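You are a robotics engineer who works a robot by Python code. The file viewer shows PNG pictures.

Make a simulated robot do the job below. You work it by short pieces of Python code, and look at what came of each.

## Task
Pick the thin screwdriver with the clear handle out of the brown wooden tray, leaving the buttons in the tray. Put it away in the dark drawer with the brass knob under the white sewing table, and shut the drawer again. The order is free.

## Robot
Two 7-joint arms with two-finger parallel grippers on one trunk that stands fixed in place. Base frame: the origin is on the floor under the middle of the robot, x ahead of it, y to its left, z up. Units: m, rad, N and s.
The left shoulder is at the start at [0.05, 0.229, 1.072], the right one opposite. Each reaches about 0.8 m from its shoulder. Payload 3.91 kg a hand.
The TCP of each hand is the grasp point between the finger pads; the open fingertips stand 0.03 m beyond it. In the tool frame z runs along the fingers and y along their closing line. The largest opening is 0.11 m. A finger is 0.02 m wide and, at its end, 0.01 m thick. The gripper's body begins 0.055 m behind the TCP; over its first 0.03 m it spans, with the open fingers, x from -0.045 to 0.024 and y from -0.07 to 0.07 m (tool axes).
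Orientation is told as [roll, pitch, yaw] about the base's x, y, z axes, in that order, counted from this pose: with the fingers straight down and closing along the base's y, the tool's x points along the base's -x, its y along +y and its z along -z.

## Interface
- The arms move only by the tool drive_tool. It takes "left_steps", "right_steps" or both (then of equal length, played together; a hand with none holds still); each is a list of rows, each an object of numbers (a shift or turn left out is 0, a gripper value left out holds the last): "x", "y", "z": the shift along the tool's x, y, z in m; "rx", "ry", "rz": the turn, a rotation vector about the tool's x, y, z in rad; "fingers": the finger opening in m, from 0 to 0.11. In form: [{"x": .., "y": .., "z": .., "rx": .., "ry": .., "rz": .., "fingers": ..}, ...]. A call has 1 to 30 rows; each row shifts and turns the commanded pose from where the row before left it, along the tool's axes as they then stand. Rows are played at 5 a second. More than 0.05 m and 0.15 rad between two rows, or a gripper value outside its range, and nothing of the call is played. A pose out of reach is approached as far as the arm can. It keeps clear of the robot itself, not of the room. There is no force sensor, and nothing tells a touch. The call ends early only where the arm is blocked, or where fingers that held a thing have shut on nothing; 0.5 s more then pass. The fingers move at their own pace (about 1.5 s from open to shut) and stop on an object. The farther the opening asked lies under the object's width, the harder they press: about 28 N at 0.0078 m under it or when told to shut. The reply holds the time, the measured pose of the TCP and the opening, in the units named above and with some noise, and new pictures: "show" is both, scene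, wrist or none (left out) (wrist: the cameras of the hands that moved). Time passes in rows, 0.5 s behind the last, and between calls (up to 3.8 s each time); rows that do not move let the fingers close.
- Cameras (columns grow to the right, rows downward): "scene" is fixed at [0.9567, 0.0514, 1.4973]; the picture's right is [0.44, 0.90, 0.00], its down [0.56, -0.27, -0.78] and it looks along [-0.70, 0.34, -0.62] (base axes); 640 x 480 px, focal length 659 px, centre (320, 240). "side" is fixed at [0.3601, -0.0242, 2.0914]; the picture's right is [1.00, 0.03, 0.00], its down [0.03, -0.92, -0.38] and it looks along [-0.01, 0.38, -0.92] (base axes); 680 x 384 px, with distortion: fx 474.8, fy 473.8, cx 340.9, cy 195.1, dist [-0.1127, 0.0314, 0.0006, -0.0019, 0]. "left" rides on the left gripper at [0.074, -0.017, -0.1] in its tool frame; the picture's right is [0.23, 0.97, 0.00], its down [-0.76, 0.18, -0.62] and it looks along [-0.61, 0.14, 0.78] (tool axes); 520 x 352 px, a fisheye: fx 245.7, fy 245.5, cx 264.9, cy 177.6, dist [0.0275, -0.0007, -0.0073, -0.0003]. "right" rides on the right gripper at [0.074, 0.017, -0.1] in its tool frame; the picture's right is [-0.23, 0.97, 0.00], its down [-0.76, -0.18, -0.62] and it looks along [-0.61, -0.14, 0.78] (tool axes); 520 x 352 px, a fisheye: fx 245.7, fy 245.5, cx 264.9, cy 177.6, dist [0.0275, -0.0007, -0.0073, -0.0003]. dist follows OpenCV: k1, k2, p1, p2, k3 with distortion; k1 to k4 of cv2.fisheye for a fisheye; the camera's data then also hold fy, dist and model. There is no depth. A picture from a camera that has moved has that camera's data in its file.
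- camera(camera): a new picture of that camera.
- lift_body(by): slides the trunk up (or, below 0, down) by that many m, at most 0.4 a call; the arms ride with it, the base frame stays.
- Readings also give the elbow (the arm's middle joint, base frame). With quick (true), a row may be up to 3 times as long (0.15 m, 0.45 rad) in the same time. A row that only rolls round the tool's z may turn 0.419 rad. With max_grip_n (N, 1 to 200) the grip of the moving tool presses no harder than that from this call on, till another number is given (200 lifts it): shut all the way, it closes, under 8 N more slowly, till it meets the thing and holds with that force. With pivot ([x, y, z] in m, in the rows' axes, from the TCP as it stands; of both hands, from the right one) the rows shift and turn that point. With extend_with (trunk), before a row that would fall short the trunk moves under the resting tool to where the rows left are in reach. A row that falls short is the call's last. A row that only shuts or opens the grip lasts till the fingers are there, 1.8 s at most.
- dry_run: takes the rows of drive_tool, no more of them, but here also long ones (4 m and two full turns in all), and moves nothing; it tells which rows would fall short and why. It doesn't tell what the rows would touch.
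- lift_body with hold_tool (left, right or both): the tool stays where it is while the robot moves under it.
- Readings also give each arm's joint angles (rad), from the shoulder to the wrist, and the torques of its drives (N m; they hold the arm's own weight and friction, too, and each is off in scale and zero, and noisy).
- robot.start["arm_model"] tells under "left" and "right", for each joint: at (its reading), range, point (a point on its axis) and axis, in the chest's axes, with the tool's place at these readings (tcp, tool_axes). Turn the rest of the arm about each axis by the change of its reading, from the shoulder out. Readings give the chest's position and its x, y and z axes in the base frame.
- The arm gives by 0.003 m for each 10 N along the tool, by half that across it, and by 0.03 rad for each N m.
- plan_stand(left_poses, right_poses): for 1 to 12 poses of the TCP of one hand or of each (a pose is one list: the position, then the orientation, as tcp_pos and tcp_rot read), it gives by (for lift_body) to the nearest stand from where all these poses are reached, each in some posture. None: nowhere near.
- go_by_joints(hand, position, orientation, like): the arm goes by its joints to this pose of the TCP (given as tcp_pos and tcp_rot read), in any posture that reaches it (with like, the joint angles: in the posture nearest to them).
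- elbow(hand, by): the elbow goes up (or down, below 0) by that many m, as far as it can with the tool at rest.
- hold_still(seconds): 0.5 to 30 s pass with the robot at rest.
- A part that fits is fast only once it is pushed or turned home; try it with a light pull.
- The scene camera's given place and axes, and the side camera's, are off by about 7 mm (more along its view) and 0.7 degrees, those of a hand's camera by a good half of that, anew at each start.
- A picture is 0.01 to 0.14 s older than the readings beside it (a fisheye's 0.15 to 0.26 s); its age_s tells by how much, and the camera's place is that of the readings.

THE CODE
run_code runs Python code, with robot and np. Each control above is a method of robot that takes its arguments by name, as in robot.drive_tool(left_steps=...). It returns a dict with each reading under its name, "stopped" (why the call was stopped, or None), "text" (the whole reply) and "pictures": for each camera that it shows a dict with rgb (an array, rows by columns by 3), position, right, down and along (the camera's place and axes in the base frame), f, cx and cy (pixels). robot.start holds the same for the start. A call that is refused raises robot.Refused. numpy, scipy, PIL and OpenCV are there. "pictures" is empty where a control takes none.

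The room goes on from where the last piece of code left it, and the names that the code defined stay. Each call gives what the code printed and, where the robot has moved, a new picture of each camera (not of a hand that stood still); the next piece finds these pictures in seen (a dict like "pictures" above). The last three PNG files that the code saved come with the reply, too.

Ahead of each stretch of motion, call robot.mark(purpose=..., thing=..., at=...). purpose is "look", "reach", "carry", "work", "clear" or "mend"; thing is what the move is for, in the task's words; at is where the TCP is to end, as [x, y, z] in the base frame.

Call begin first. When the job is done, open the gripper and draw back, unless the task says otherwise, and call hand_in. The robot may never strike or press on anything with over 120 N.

Request:
begin()

```text
The code runs in /workdir/runs/start0.
t: 0.0
left_tcp_pos: [0.2711, 0.3778, 1.0686]
left_tcp_rot: [0.0, 0.001, 0.0]
left_opening: 0.1101
left_joint angles: [0.466, 1.963, 0.021, 2.15, 2.155, -1.777, 0.55]
left_joint torques: [3.26, 9.92, 2.51, -2.5, 0.08, -0.01, 0.01]
left_elbow: [0.0132, 0.5117, 1.1857]
right_tcp_pos: [0.4785, 0.0305, 1.0199]
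right_tcp_rot: [0.0, -0.001, 0.0]
right_opening: 0.11
right_joint angles: [1.709, 0.065, -1.307, 1.243, -1.525, 1.873, -1.939]
right_joint torques: [14.76, 0.55, 5.73, -0.2, 0.06, 0.07, 0.03]
right_elbow: [0.3586, -0.2294, 1.1204]
trunk travel left (down, up): [-0.292, 0.211]
chest position: [-0.0001, 0.0001, 1.0715]
chest axes: [[1.0, 0.0, 0.0], [0.0, 1.0, 0.0], [0.0, 0.0, 1.0]]
at 0 s; pictures: scene, right, left, side
```

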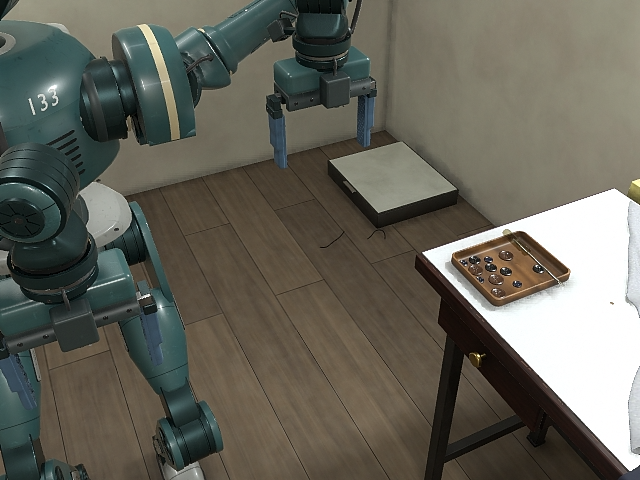

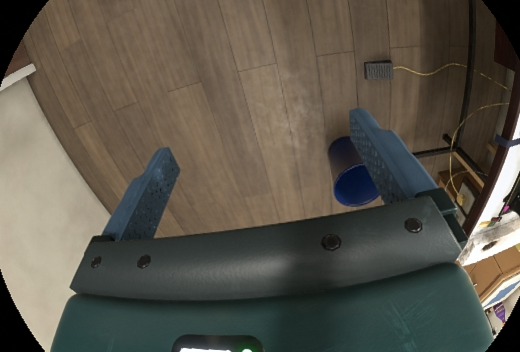

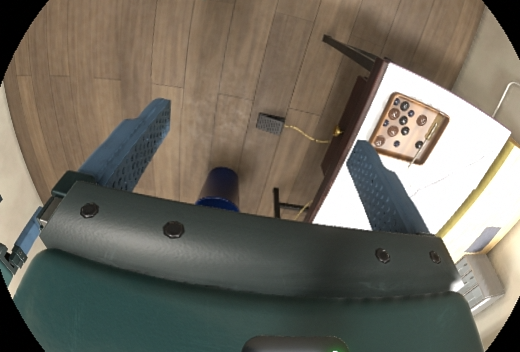

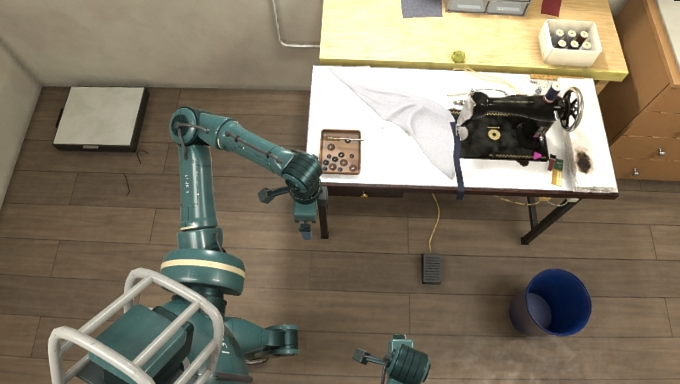

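```python
from PIL import Image
import cv2, json
print(robot.start.keys())
P=robot.start['pictures']
for k,v in P.items():
    print(k,{a:(b if a!='rgb' else b.shape) for a,b in v.items()})
print(json.dumps(robot.start['arm_model'],default=lambda o:o.tolist()))
def crop(p,box,s,name):
    im=Image.fromarray(p['rgb']).crop(box); im=im.resize((im.width*s,im.height*s),Image.BICUBIC); im.save(name)
crop(P['scene'],(400,180,640,480),4,'a.png')
crop(P['side'],(290,100,430,250),7,'b.png')
crop(P['left'],(300,40,480,220),6,'c.png')
```

```text
dict_keys(['stopped', 'text', 't', 'left_tcp_pos', 'left_tcp_rot', 'left_opening', 'left_joint angles', 'left_joint torques', 'left_elbow', 'right_tcp_pos', 'right_tcp_rot', 'right_opening', 'right_joint angles', 'right_joint torques', 'right_elbow', 'trunk travel left (down, up)', 'chest position', 'chest axes', 'pictures', 'arm_model'])
scene {'position': array([0.9567, 0.0514, 1.4973]), 'right': array([0.4377, 0.8991, 0.    ]), 'down': array([ 0.5607, -0.2729, -0.7818]), 'along': array([-0.7029,  0.3422, -0.6236]), 'f': 659.4, 'cx': 320.0, 'cy': 240.0, 'age_s': 0.122, 'rgb': (480, 640, 3)}
right {'position': array([0.4053, 0.0472, 1.119 ]), 'right': array([ 2.262e-01,  9.740e-01, -5.000e-04]), 'down': array([ 0.762 , -0.1766,  0.623 ]), 'along': array([ 0.6066, -0.1414, -0.7823]), 'f': 245.7, 'cx': 264.9, 'cy': 177.6, 'fy': 245.5, 'dist': array([ 0.0275, -0.0007, -0.0073, -0.0003]), 'model': 'fisheye', 'age_s': 0.178, 'rgb': (352, 520, 3)}
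left {'position': array([0.198 , 0.3597, 1.17  ]), 'right': array([-2.275e-01,  9.737e-01, -7.000e-04]), 'down': array([0.7617, 0.1784, 0.6229]), 'along': array([ 0.6067,  0.1413, -0.7823]), 'f': 245.7, 'cx': 264.9, 'cy': 177.6, 'fy': 245.5, 'dist': array([ 0.0275, -0.0007, -0.0073, -0.0003]), 'model': 'fisheye', 'age_s': 0.185, 'rgb': (352, 520, 3)}
side {'position': array([ 0.3601, -0.0242,  2.0914]), 'right': array([0.9994, 0.0335, 0.    ]), 'down': array([ 0.031 , -0.9227, -0.3842]), 'along': array([-0.0129,  0.384 , -0.9232]), 'f': 474.8, 'cx': 340.9, 'cy': 195.1, 'fy': 473.8, 'dist': array([-0.1127,  0.0314,  0.0006, -0.0019,  0.    ]), 'model': 'radial', 'age_s': 0.129, 'rgb': (384, 680, 3)}
{"left": {"at": [0.46635, 1.9628, 0.02025, 2.14937, 2.15601, -1.77587, 0.55013], "range": [[-1.15192, 2.96706], [-0.40143, 2.56563], [-2.56563, 2.56563], [0.03491, 2.51327], [-2.86234, 2.86234], [-2.00713, 2.00713], [-3.00197, 3.00197]], "point": [[0.05, 0.1646, 0.0], [0.05, 0.229, 0.0], [0.034, 0.3149, 0.0317], [0.0144, 0.5153, 0.1151], [0.1014, 0.4816, 0.1455], [0.2716, 0.3772, 0.1871], [0.2716, 0.3772, 0.1321]], "axis": [[0.0, -1.0, 0.0], [0.8932, 0.0, 0.4497], [0.1718, -0.9241, -0.3412], [0.4335, 0.382, -0.8162], [-0.8346, 0.5118, -0.2038], [-0.5228, -0.8524, 0.0001], [0.0, 0.0001, 1.0]], "slides": [false, false, false, false, false, false, false], "tcp": [0.2716, 0.3772, -0.0029], "tool_axes": [[-1.0, 0.0, 0.0], [0.0, 1.0, -0.0001], [0.0, -0.0001, -1.0]]}, "right": {"at": [1.70798, 0.06528, -1.30655, 1.2432, -1.52542, 1.87239, -1.93836], "range": [[-1.15192, 2.96706], [-0.40143, 2.56563], [-2.56563, 2.56563], [0.03491, 2.51327], [-2.86234, 2.86234], [-2.00713, 2.00713], [-3.00197, 3.00197]], "point": [[0.05, -0.1646, 0.0], [0.05, -0.229, 0.0], [0.1419, -0.2351, 0.0127], [0.357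, -0.2299, 0.0477], [0.4085, -0.1518, 0.077], [0.4785, 0.0299, 0.1376], [0.4785, 0.0299, 0.0826]], "axis": [[0.0, -1.0, 0.0], [0.1368, 0.0, -0.9906], [0.9885, -0.0652, 0.1365], [-0.1489, -0.2606, 0.9539], [0.3432, 0.8911, 0.297], [-0.9332, 0.3594, 0.0001], [-0.0001, 0.0, -1.0]], "slides": [false, false, false, false, false, false, false], "tcp": [0.4785, 0.0299, -0.0524], "tool_axes": [[-1.0, 0.0001, 0.0001], [0.0001, 1.0, 0.0], [-0.0001, 0.0, -1.0]]}}
at 0 s; pictures: a.png, b.png, c.png
```

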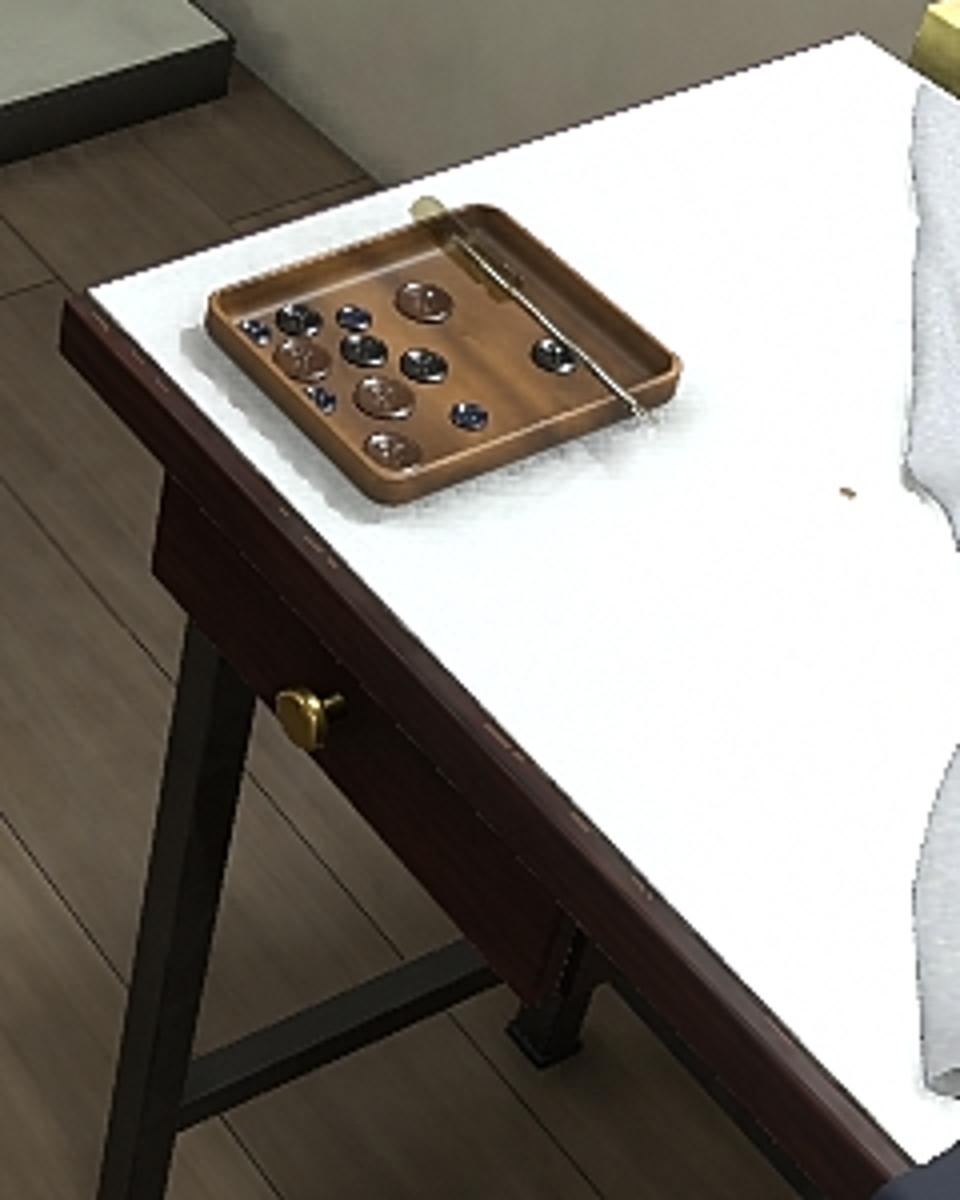

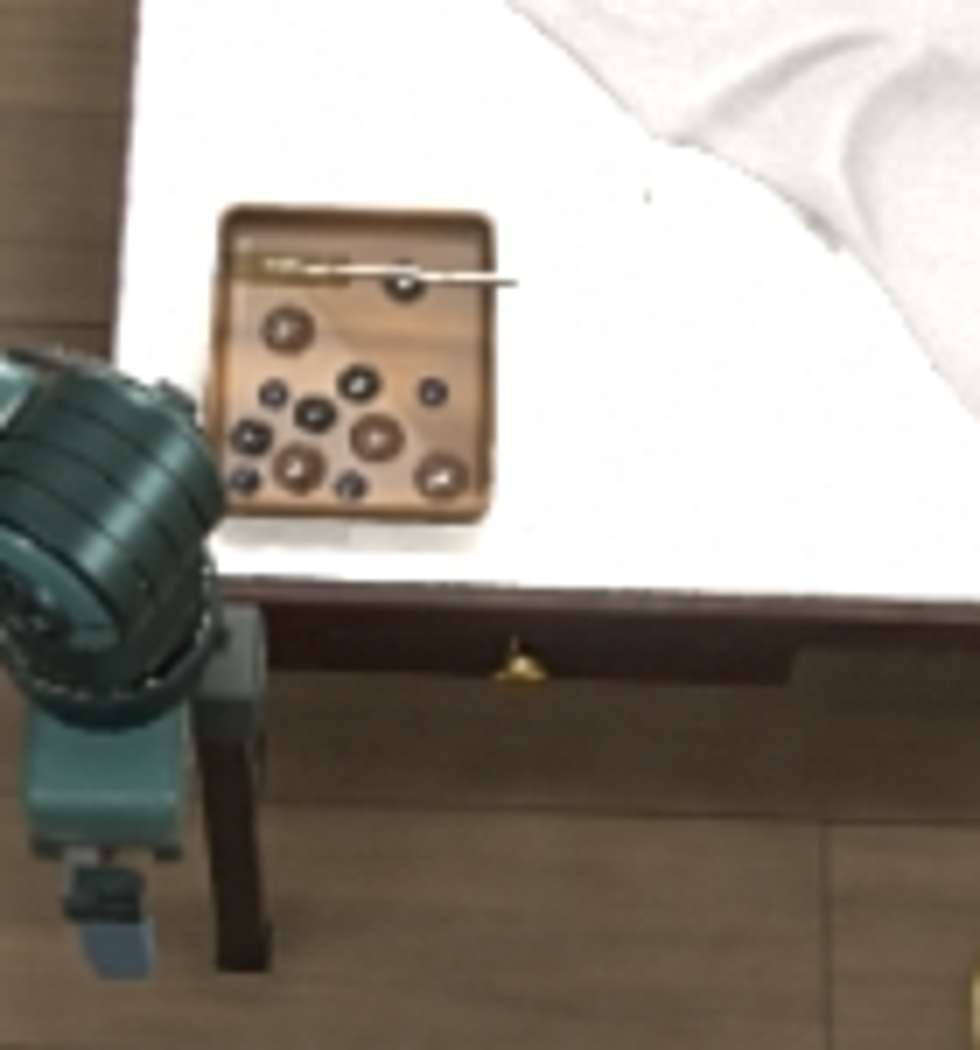

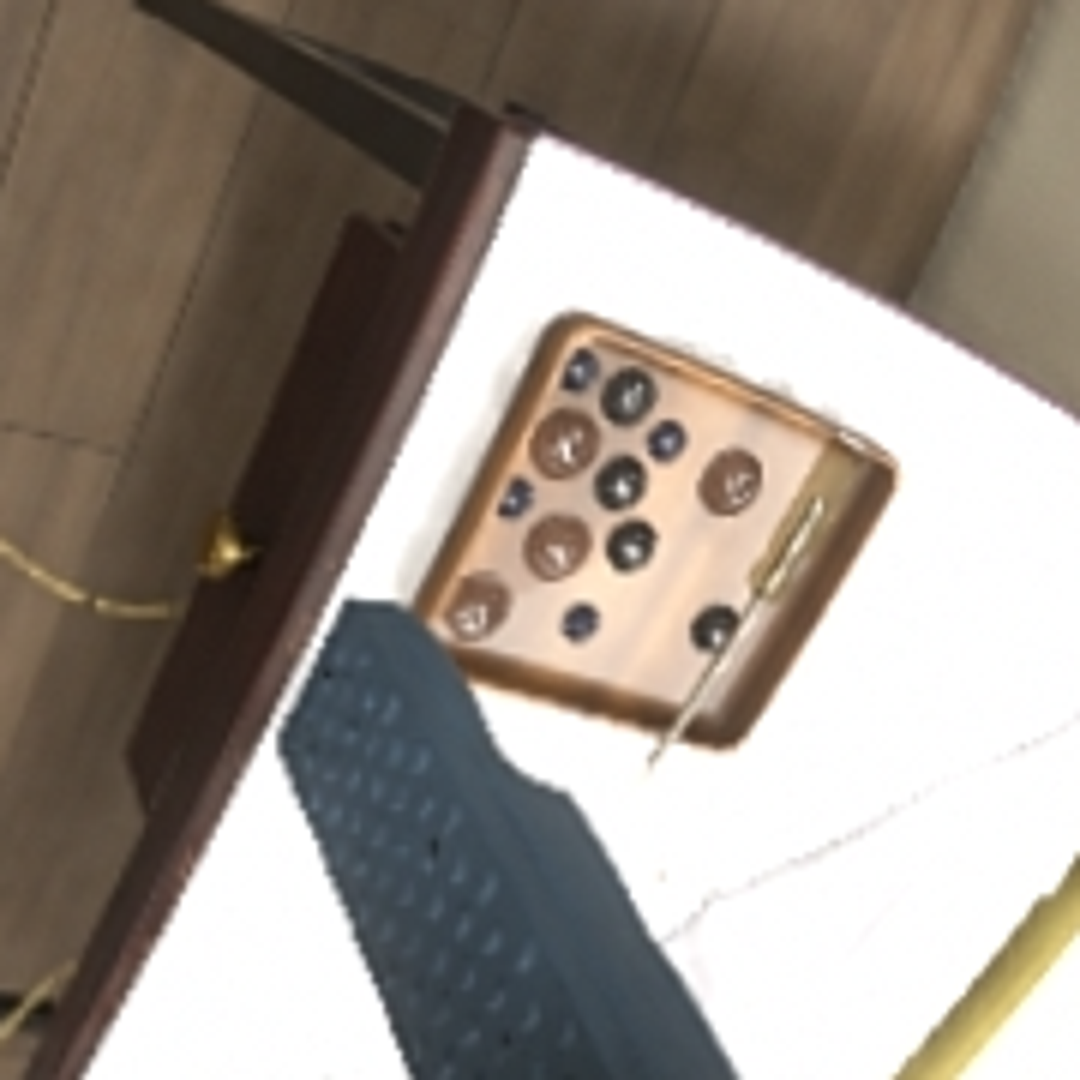

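```python
from scipy.spatial.transform import Rotation as Rot
np.set_printoptions(precision=4,suppress=True)
def Kof(p): return np.array([[p['f'],0,p['cx']],[0,p.get('fy',p['f']),p['cy']],[0,0,1.]])
def Rof(p): return np.array([p['right'],p['down'],p['along']]).T
def ray(p,uv):
    K=Kof(p); pt=np.array([[uv]],float)
    m=p.get('model')
    if m=='fisheye': n=cv2.fisheye.undistortPoints(pt,K,np.array(p['dist'],float))[0,0]
    elif m=='radial': n=cv2.undistortPoints(pt,K,np.array(p['dist'],float))[0,0]
    else: n=[(uv[0]-K[0,2])/K[0,0],(uv[1]-K[1,2])/K[1,1]]
    d=Rof(p)@np.array([n[0],n[1],1]); return np.array(p['position'],float),d/np.linalg.norm(d)
def proj(p,X):
    X=np.atleast_2d(np.array(X,float)); c=(X-p['position'])@Rof(p); K=Kof(p); m=p.get('model')
    z=np.zeros(3)
    if m=='fisheye': return cv2.fisheye.projectPoints(c[None],z,z,K,np.array(p['dist'],float))[0][0]
    d=np.array(p['dist'],float) if m=='radial' else np.zeros(5)
    return cv2.projectPoints(c,z,z,K,d)[0][:,0]
def tri(obs):
    A=np.zeros((3,3));b=np.zeros(3);rs=[ray(p,uv) for p,uv in obs]
    for o,d in rs:
        M=np.eye(3)-np.outer(d,d);A+=M;b+=M@o
    X=np.linalg.solve(A,b)
    return X,np.array([np.linalg.norm(np.cross(X-o,d)) for o,d in rs])
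def onz(p,uv,z):
    o,d=ray(p,uv); return o+d*(z-o[2])/d[2]
sc=lambda u,v:(P['scene'],(400+u/4-.5,180+v/4-.5))
sd=lambda u,v:(P['side'],(290+u/7-.5,100+v/7-.5))
lf=lambda u,v:(P['left'],(300+u/6-.5,40+v/6-.5))
F={'knob':[sc(301,718),sd(520,670),lf(218,546)],
'brownbtn':[sc(424,301),sd(288,329),lf(731,482)],
'brown2':[sc(385,397),sd(377,437),lf(557,546)],
'brown3':[sc(302,357),sd(298,467),lf(565,443)],
'blue':[sc(468,415),sd(432,392),lf(580,622)],
'black':[sc(553,355),sd(403,283),lf(715,628)],
'black2':[sc(423,365),sd(358,384),lf(630,545)],
'tip':[sc(652,428),sd(517,283),lf(650,768)],
'hstart':[sc(508,287),sd(348,272),lf(765,592)],
'shaftend':[sc(457,238),sd(266,263),lf(821,499)],
'hend':[sc(422,203),lf(858,432)],
'corner':[sc(88,290),lf(535,135)],
'speck':[sc(848,492),sd(648,195),lf(663,876)],
'dr_br':[sc(537,1003),sd(790,683),lf(128,765)],
'dr_bl':[sc(153,572),lf(350,215)],
}
for k,v in F.items(): print(k,*tri(v))
im=P['scene']['rgb'][270:480,420:600].astype(float)/255
Image.fromarray((np.clip(im*2.5,0,1)**.7*255).astype('uint8')).resize((900,1050),Image.BICUBIC).save('a.png')
```

```text
knob [0.4156 0.5828 0.6666] [0.0138 0.0114 0.0031]
brownbtn [0.302  0.7152 0.7545] [0.0145 0.0143 0.0049]
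brown2 [0.3452 0.6609 0.7543] [0.0147 0.0139 0.0039]
brown3 [0.3098 0.6444 0.755 ] [0.0148 0.014  0.0042]
blue [0.3695 0.6847 0.7547] [0.0144 0.0142 0.0039]
black [0.355  0.7413 0.7553] [0.0143 0.0149 0.0044]
black2 [0.3359 0.6878 0.7548] [0.0145 0.0143 0.004 ]
tip [0.4116 0.7408 0.7626] [0.0148 0.017  0.0034]
hstart [0.329  0.7343 0.776 ] [0.0139 0.0147 0.0051]
shaftend [0.2909 0.7384 0.774 ] [0.0139 0.0142 0.0055]
hend [0.2601 0.755  0.768 ] [0.0068 0.0068]
corner [0.2186 0.6045 0.7418] [0.0085 0.0085]
speck [0.469  0.796  0.7504] [0.0146 0.0153 0.0045]
dr_br [0.548  0.5999 0.6294] [0.0162 0.0152 0.0021]
dr_bl [0.2826 0.6107 0.6189] [0.0097 0.0097]
at 0 s; pictures: a.png
```

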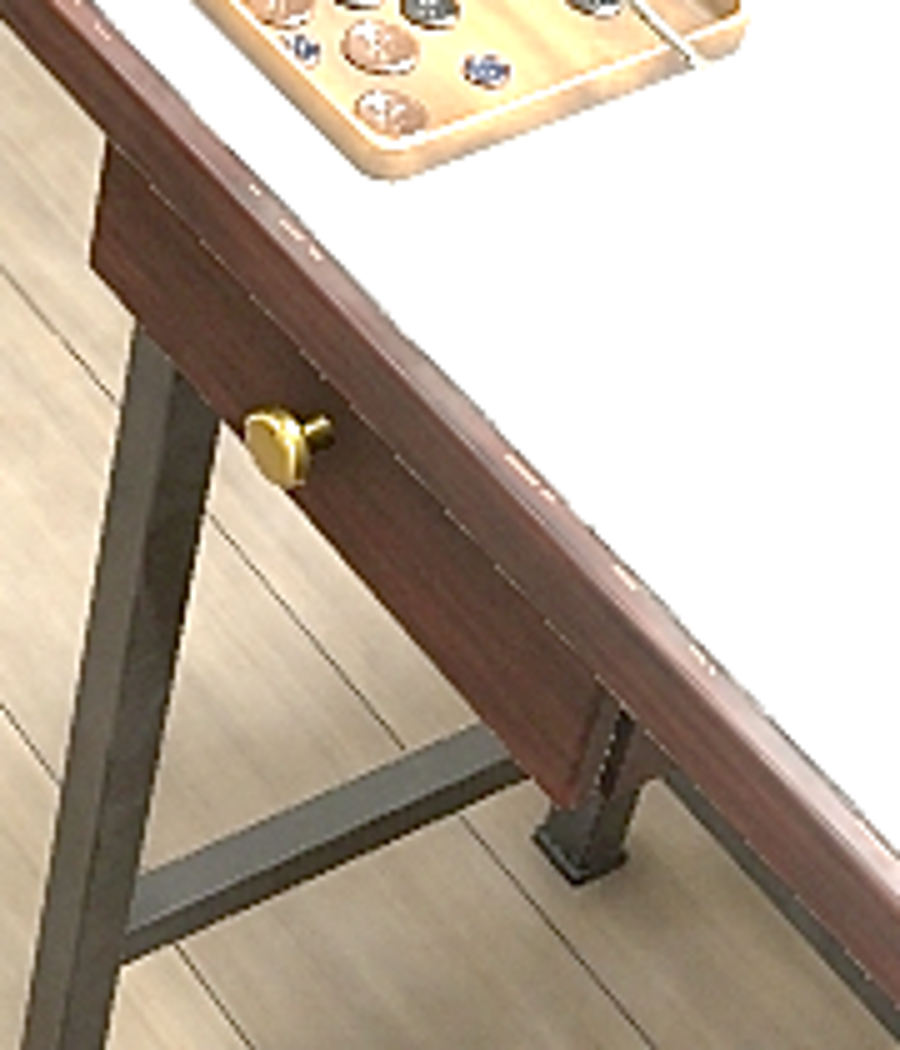

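```python
from PIL import ImageDraw
def view(p,box,s,name,pts=None,gain=1,gam=1):
    a=(np.clip(p['rgb']/255*gain,0,1)**gam*255).astype('uint8')
    im=Image.fromarray(a).crop(box); im=im.resize((im.width*s,im.height*s),Image.BICUBIC)
    if pts is not None:
        d=ImageDraw.Draw(im)
        for u,v in proj(p,pts):
            x,y=(u+.5-box[0])*s,(v+.5-box[1])*s
            d.line([x-4,y,x+4,y],fill='red');d.line([x,y-4,x,y+4],fill='red')
    im.save(name)
L0=np.array(robot.start['left_tcp_pos']);R0=np.array(robot.start['right_tcp_pos'])
tips=lambda T:[T+[sx*.01,sy*y,-.03] for sx in(-1,1) for sy in(-1,1) for y in (.055,.065)]
view(P['scene'],(250,60,400,190),7,'a.png',tips(L0))
view(P['side'],(250,150,350,260),9,'b.png',tips(L0))
view(P['left'],(0,0,520,352),2,'c.png',tips(L0))
```

```text
at 0 s; pictures: a.png, b.png, c.png
```

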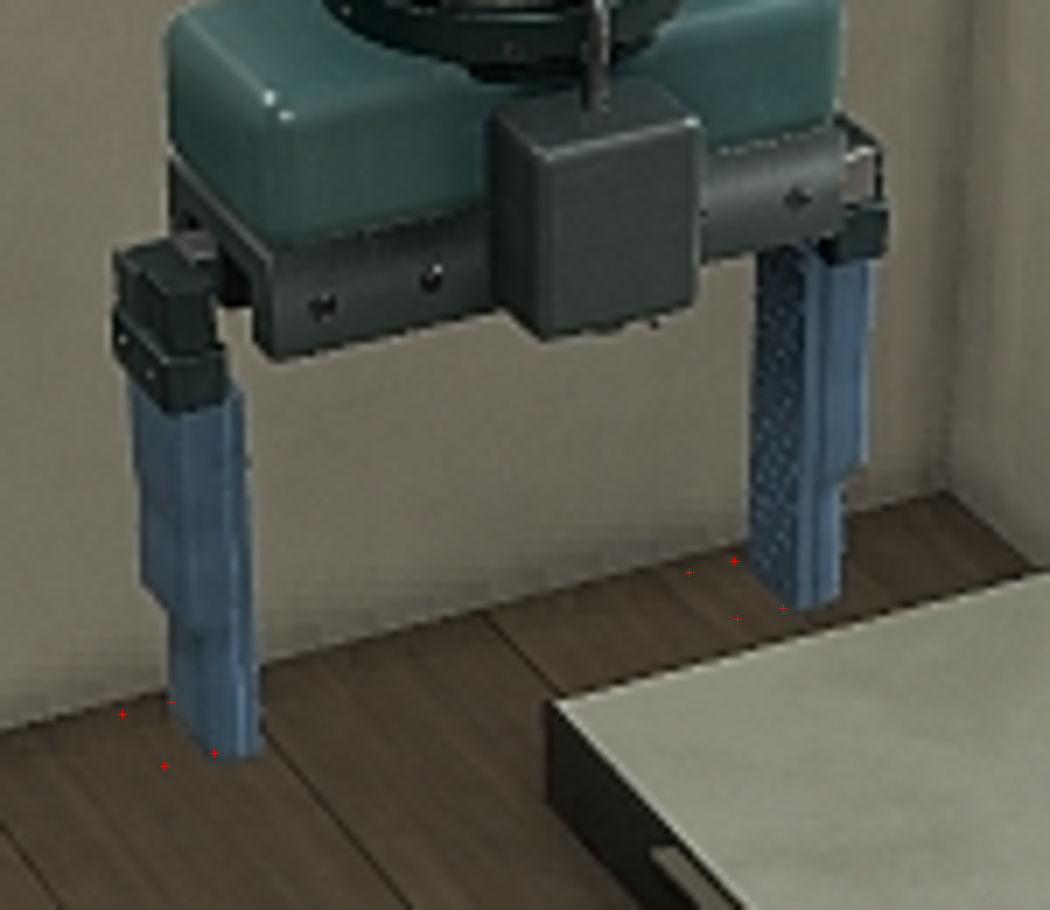

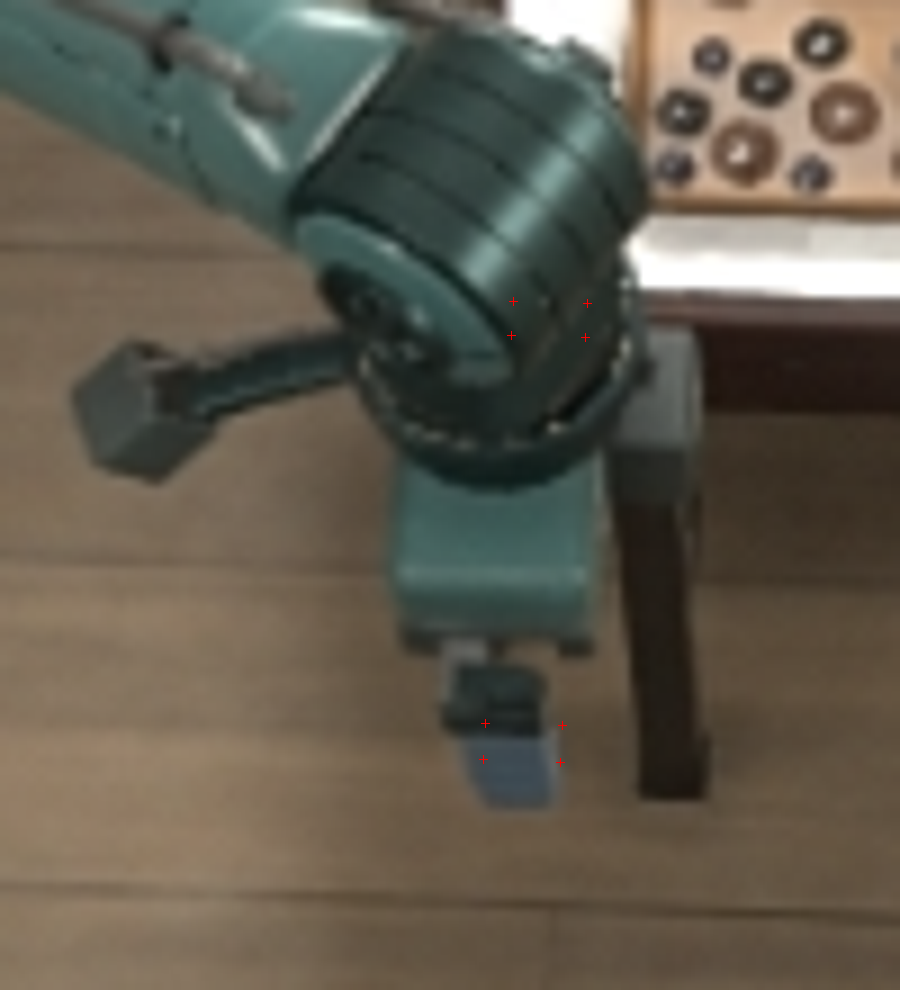

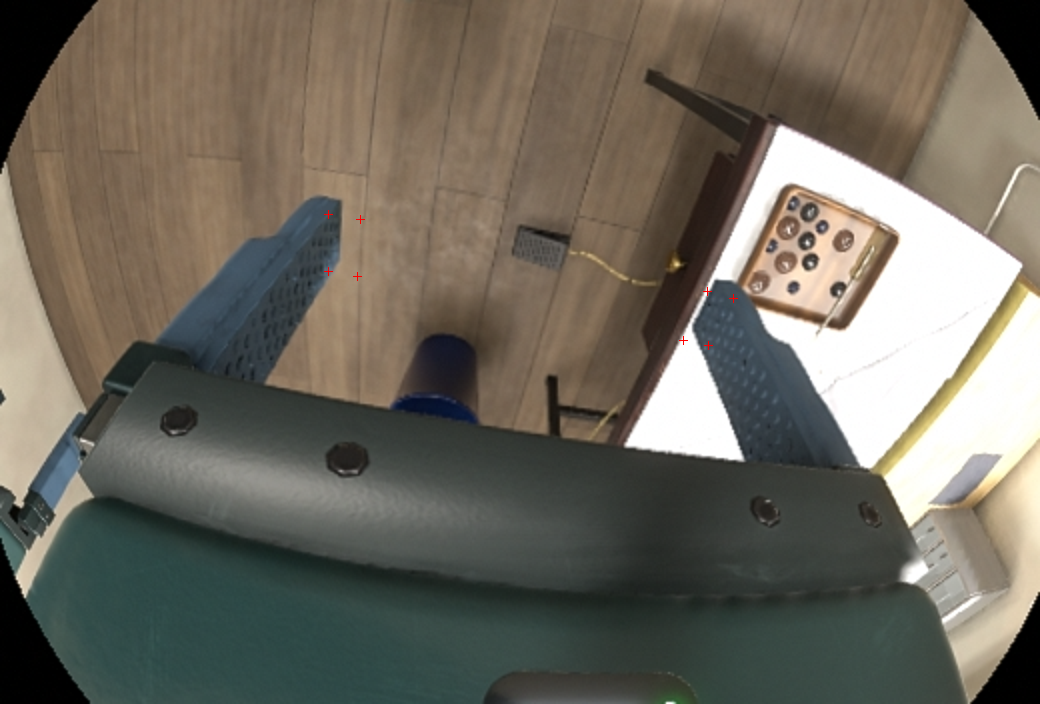

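```python
view(P['left'],(120,0,400,200),5,'a.png',tips(L0),gain=1.6)
view(P['side'],(250,170,530,384),5,'b.png',tips(R0),gain=1.6)
view(P['right'],(130,20,430,220),5,'c.png',tips(R0),gain=1.6)
```

```text
at 0 s; pictures: a.png, b.png, c.png
```

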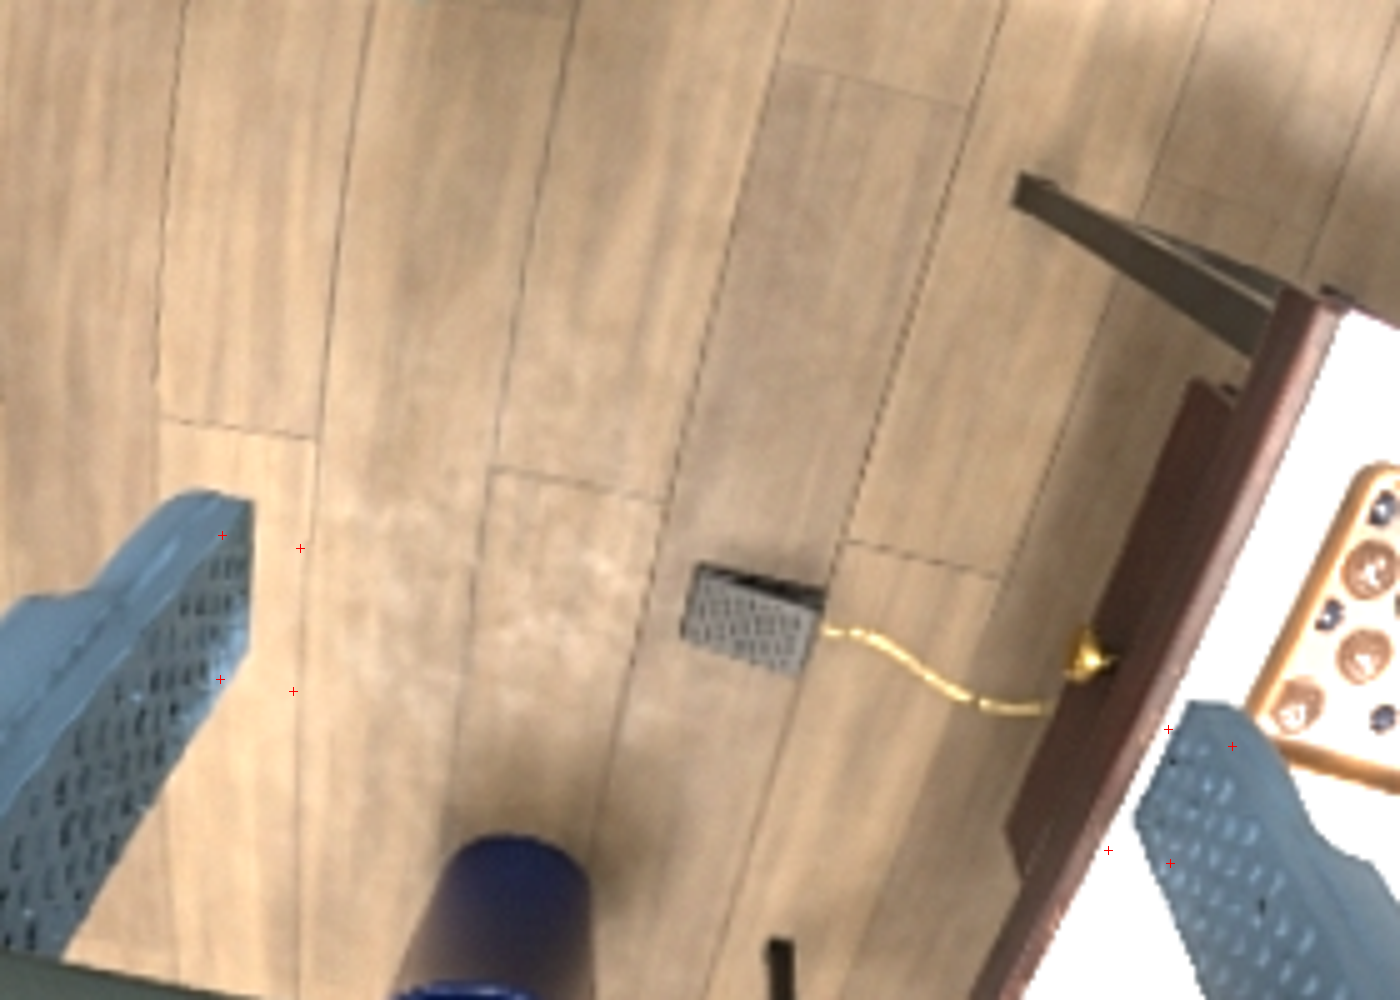

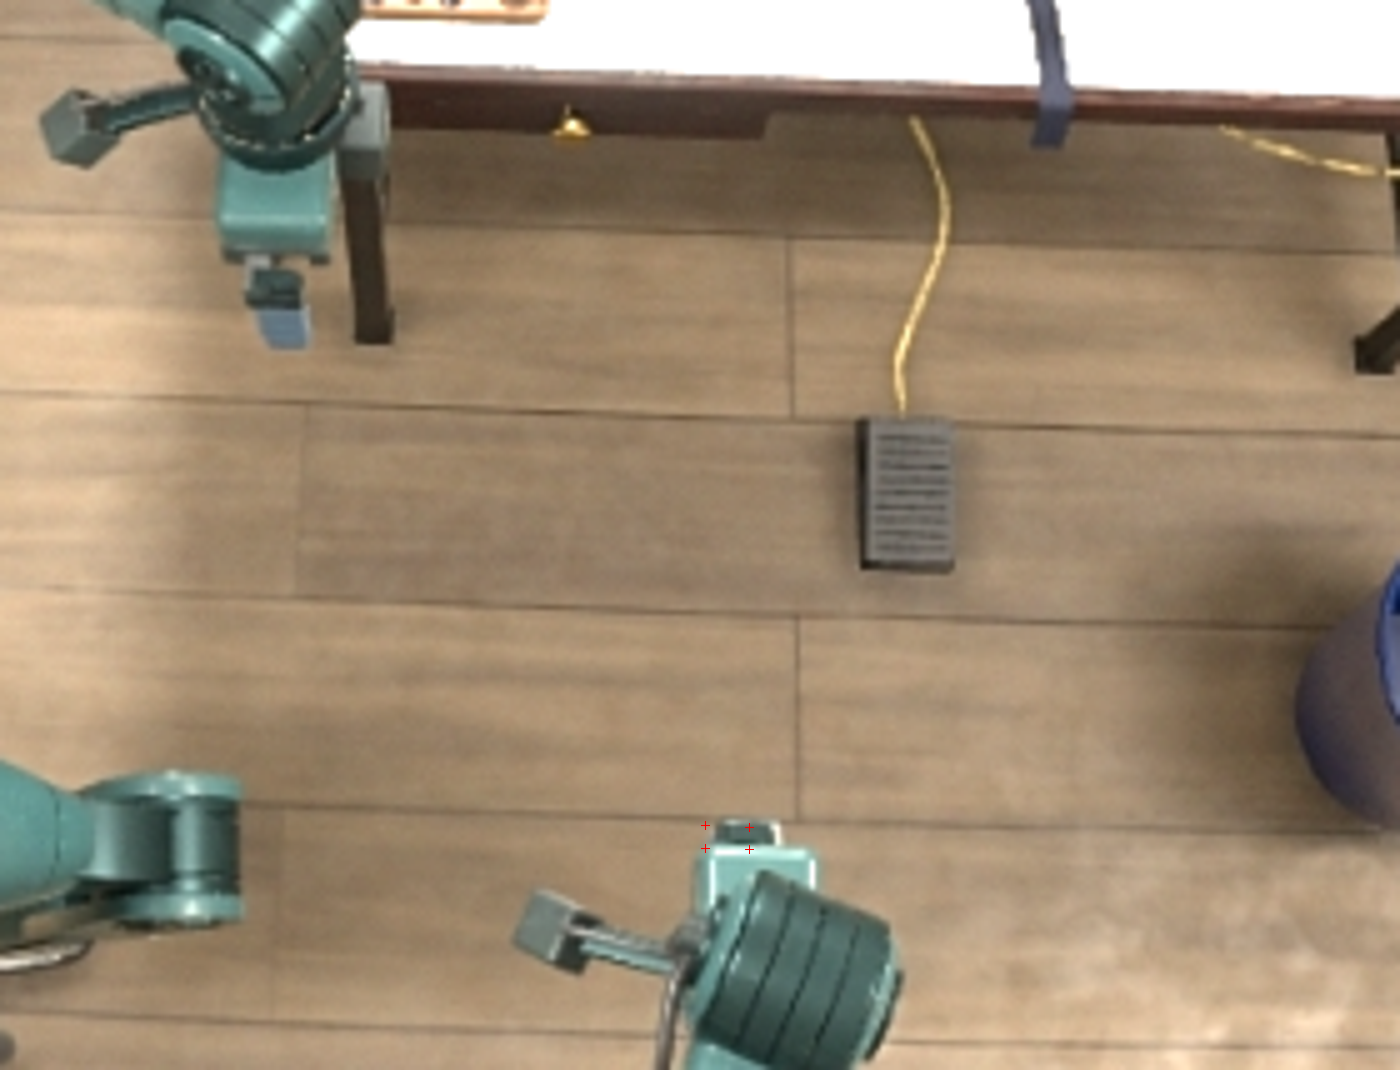

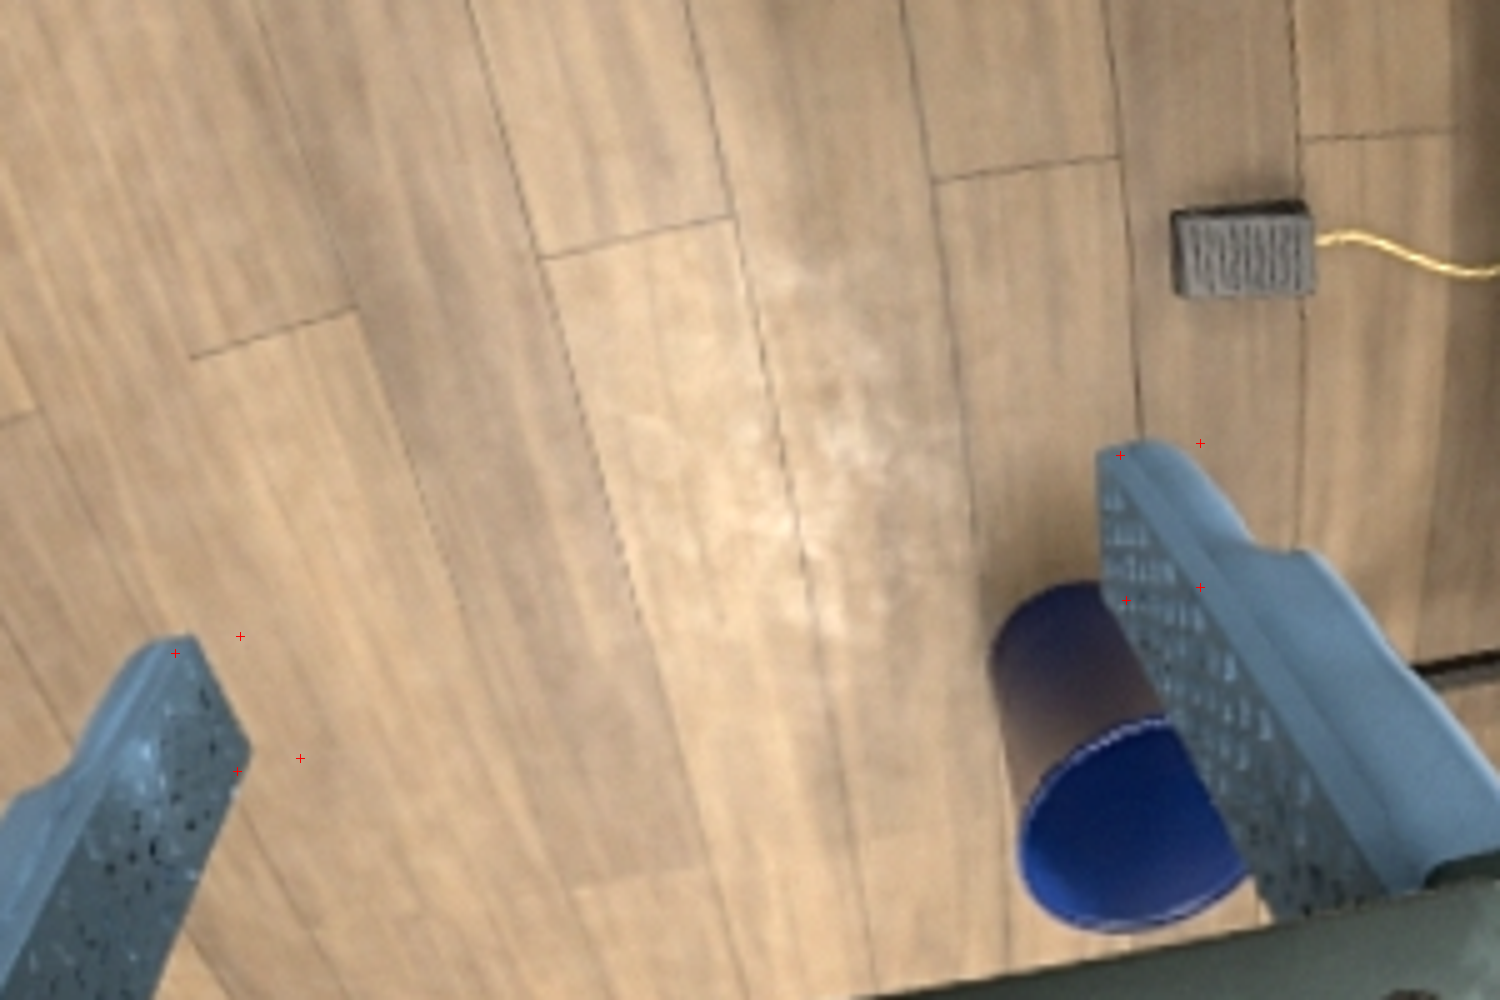

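```python
view(P['scene'],(280,110,520,300),5,'a.png',gain=1.3)
view(P['side'],(20,60,340,260),4,'b.png',gain=1.3)
view(P['scene'],(0,260,200,440),5,'c.png',tips(R0),gain=1.5)
```

```text
at 0 s; pictures: a.png, b.png, c.png
```

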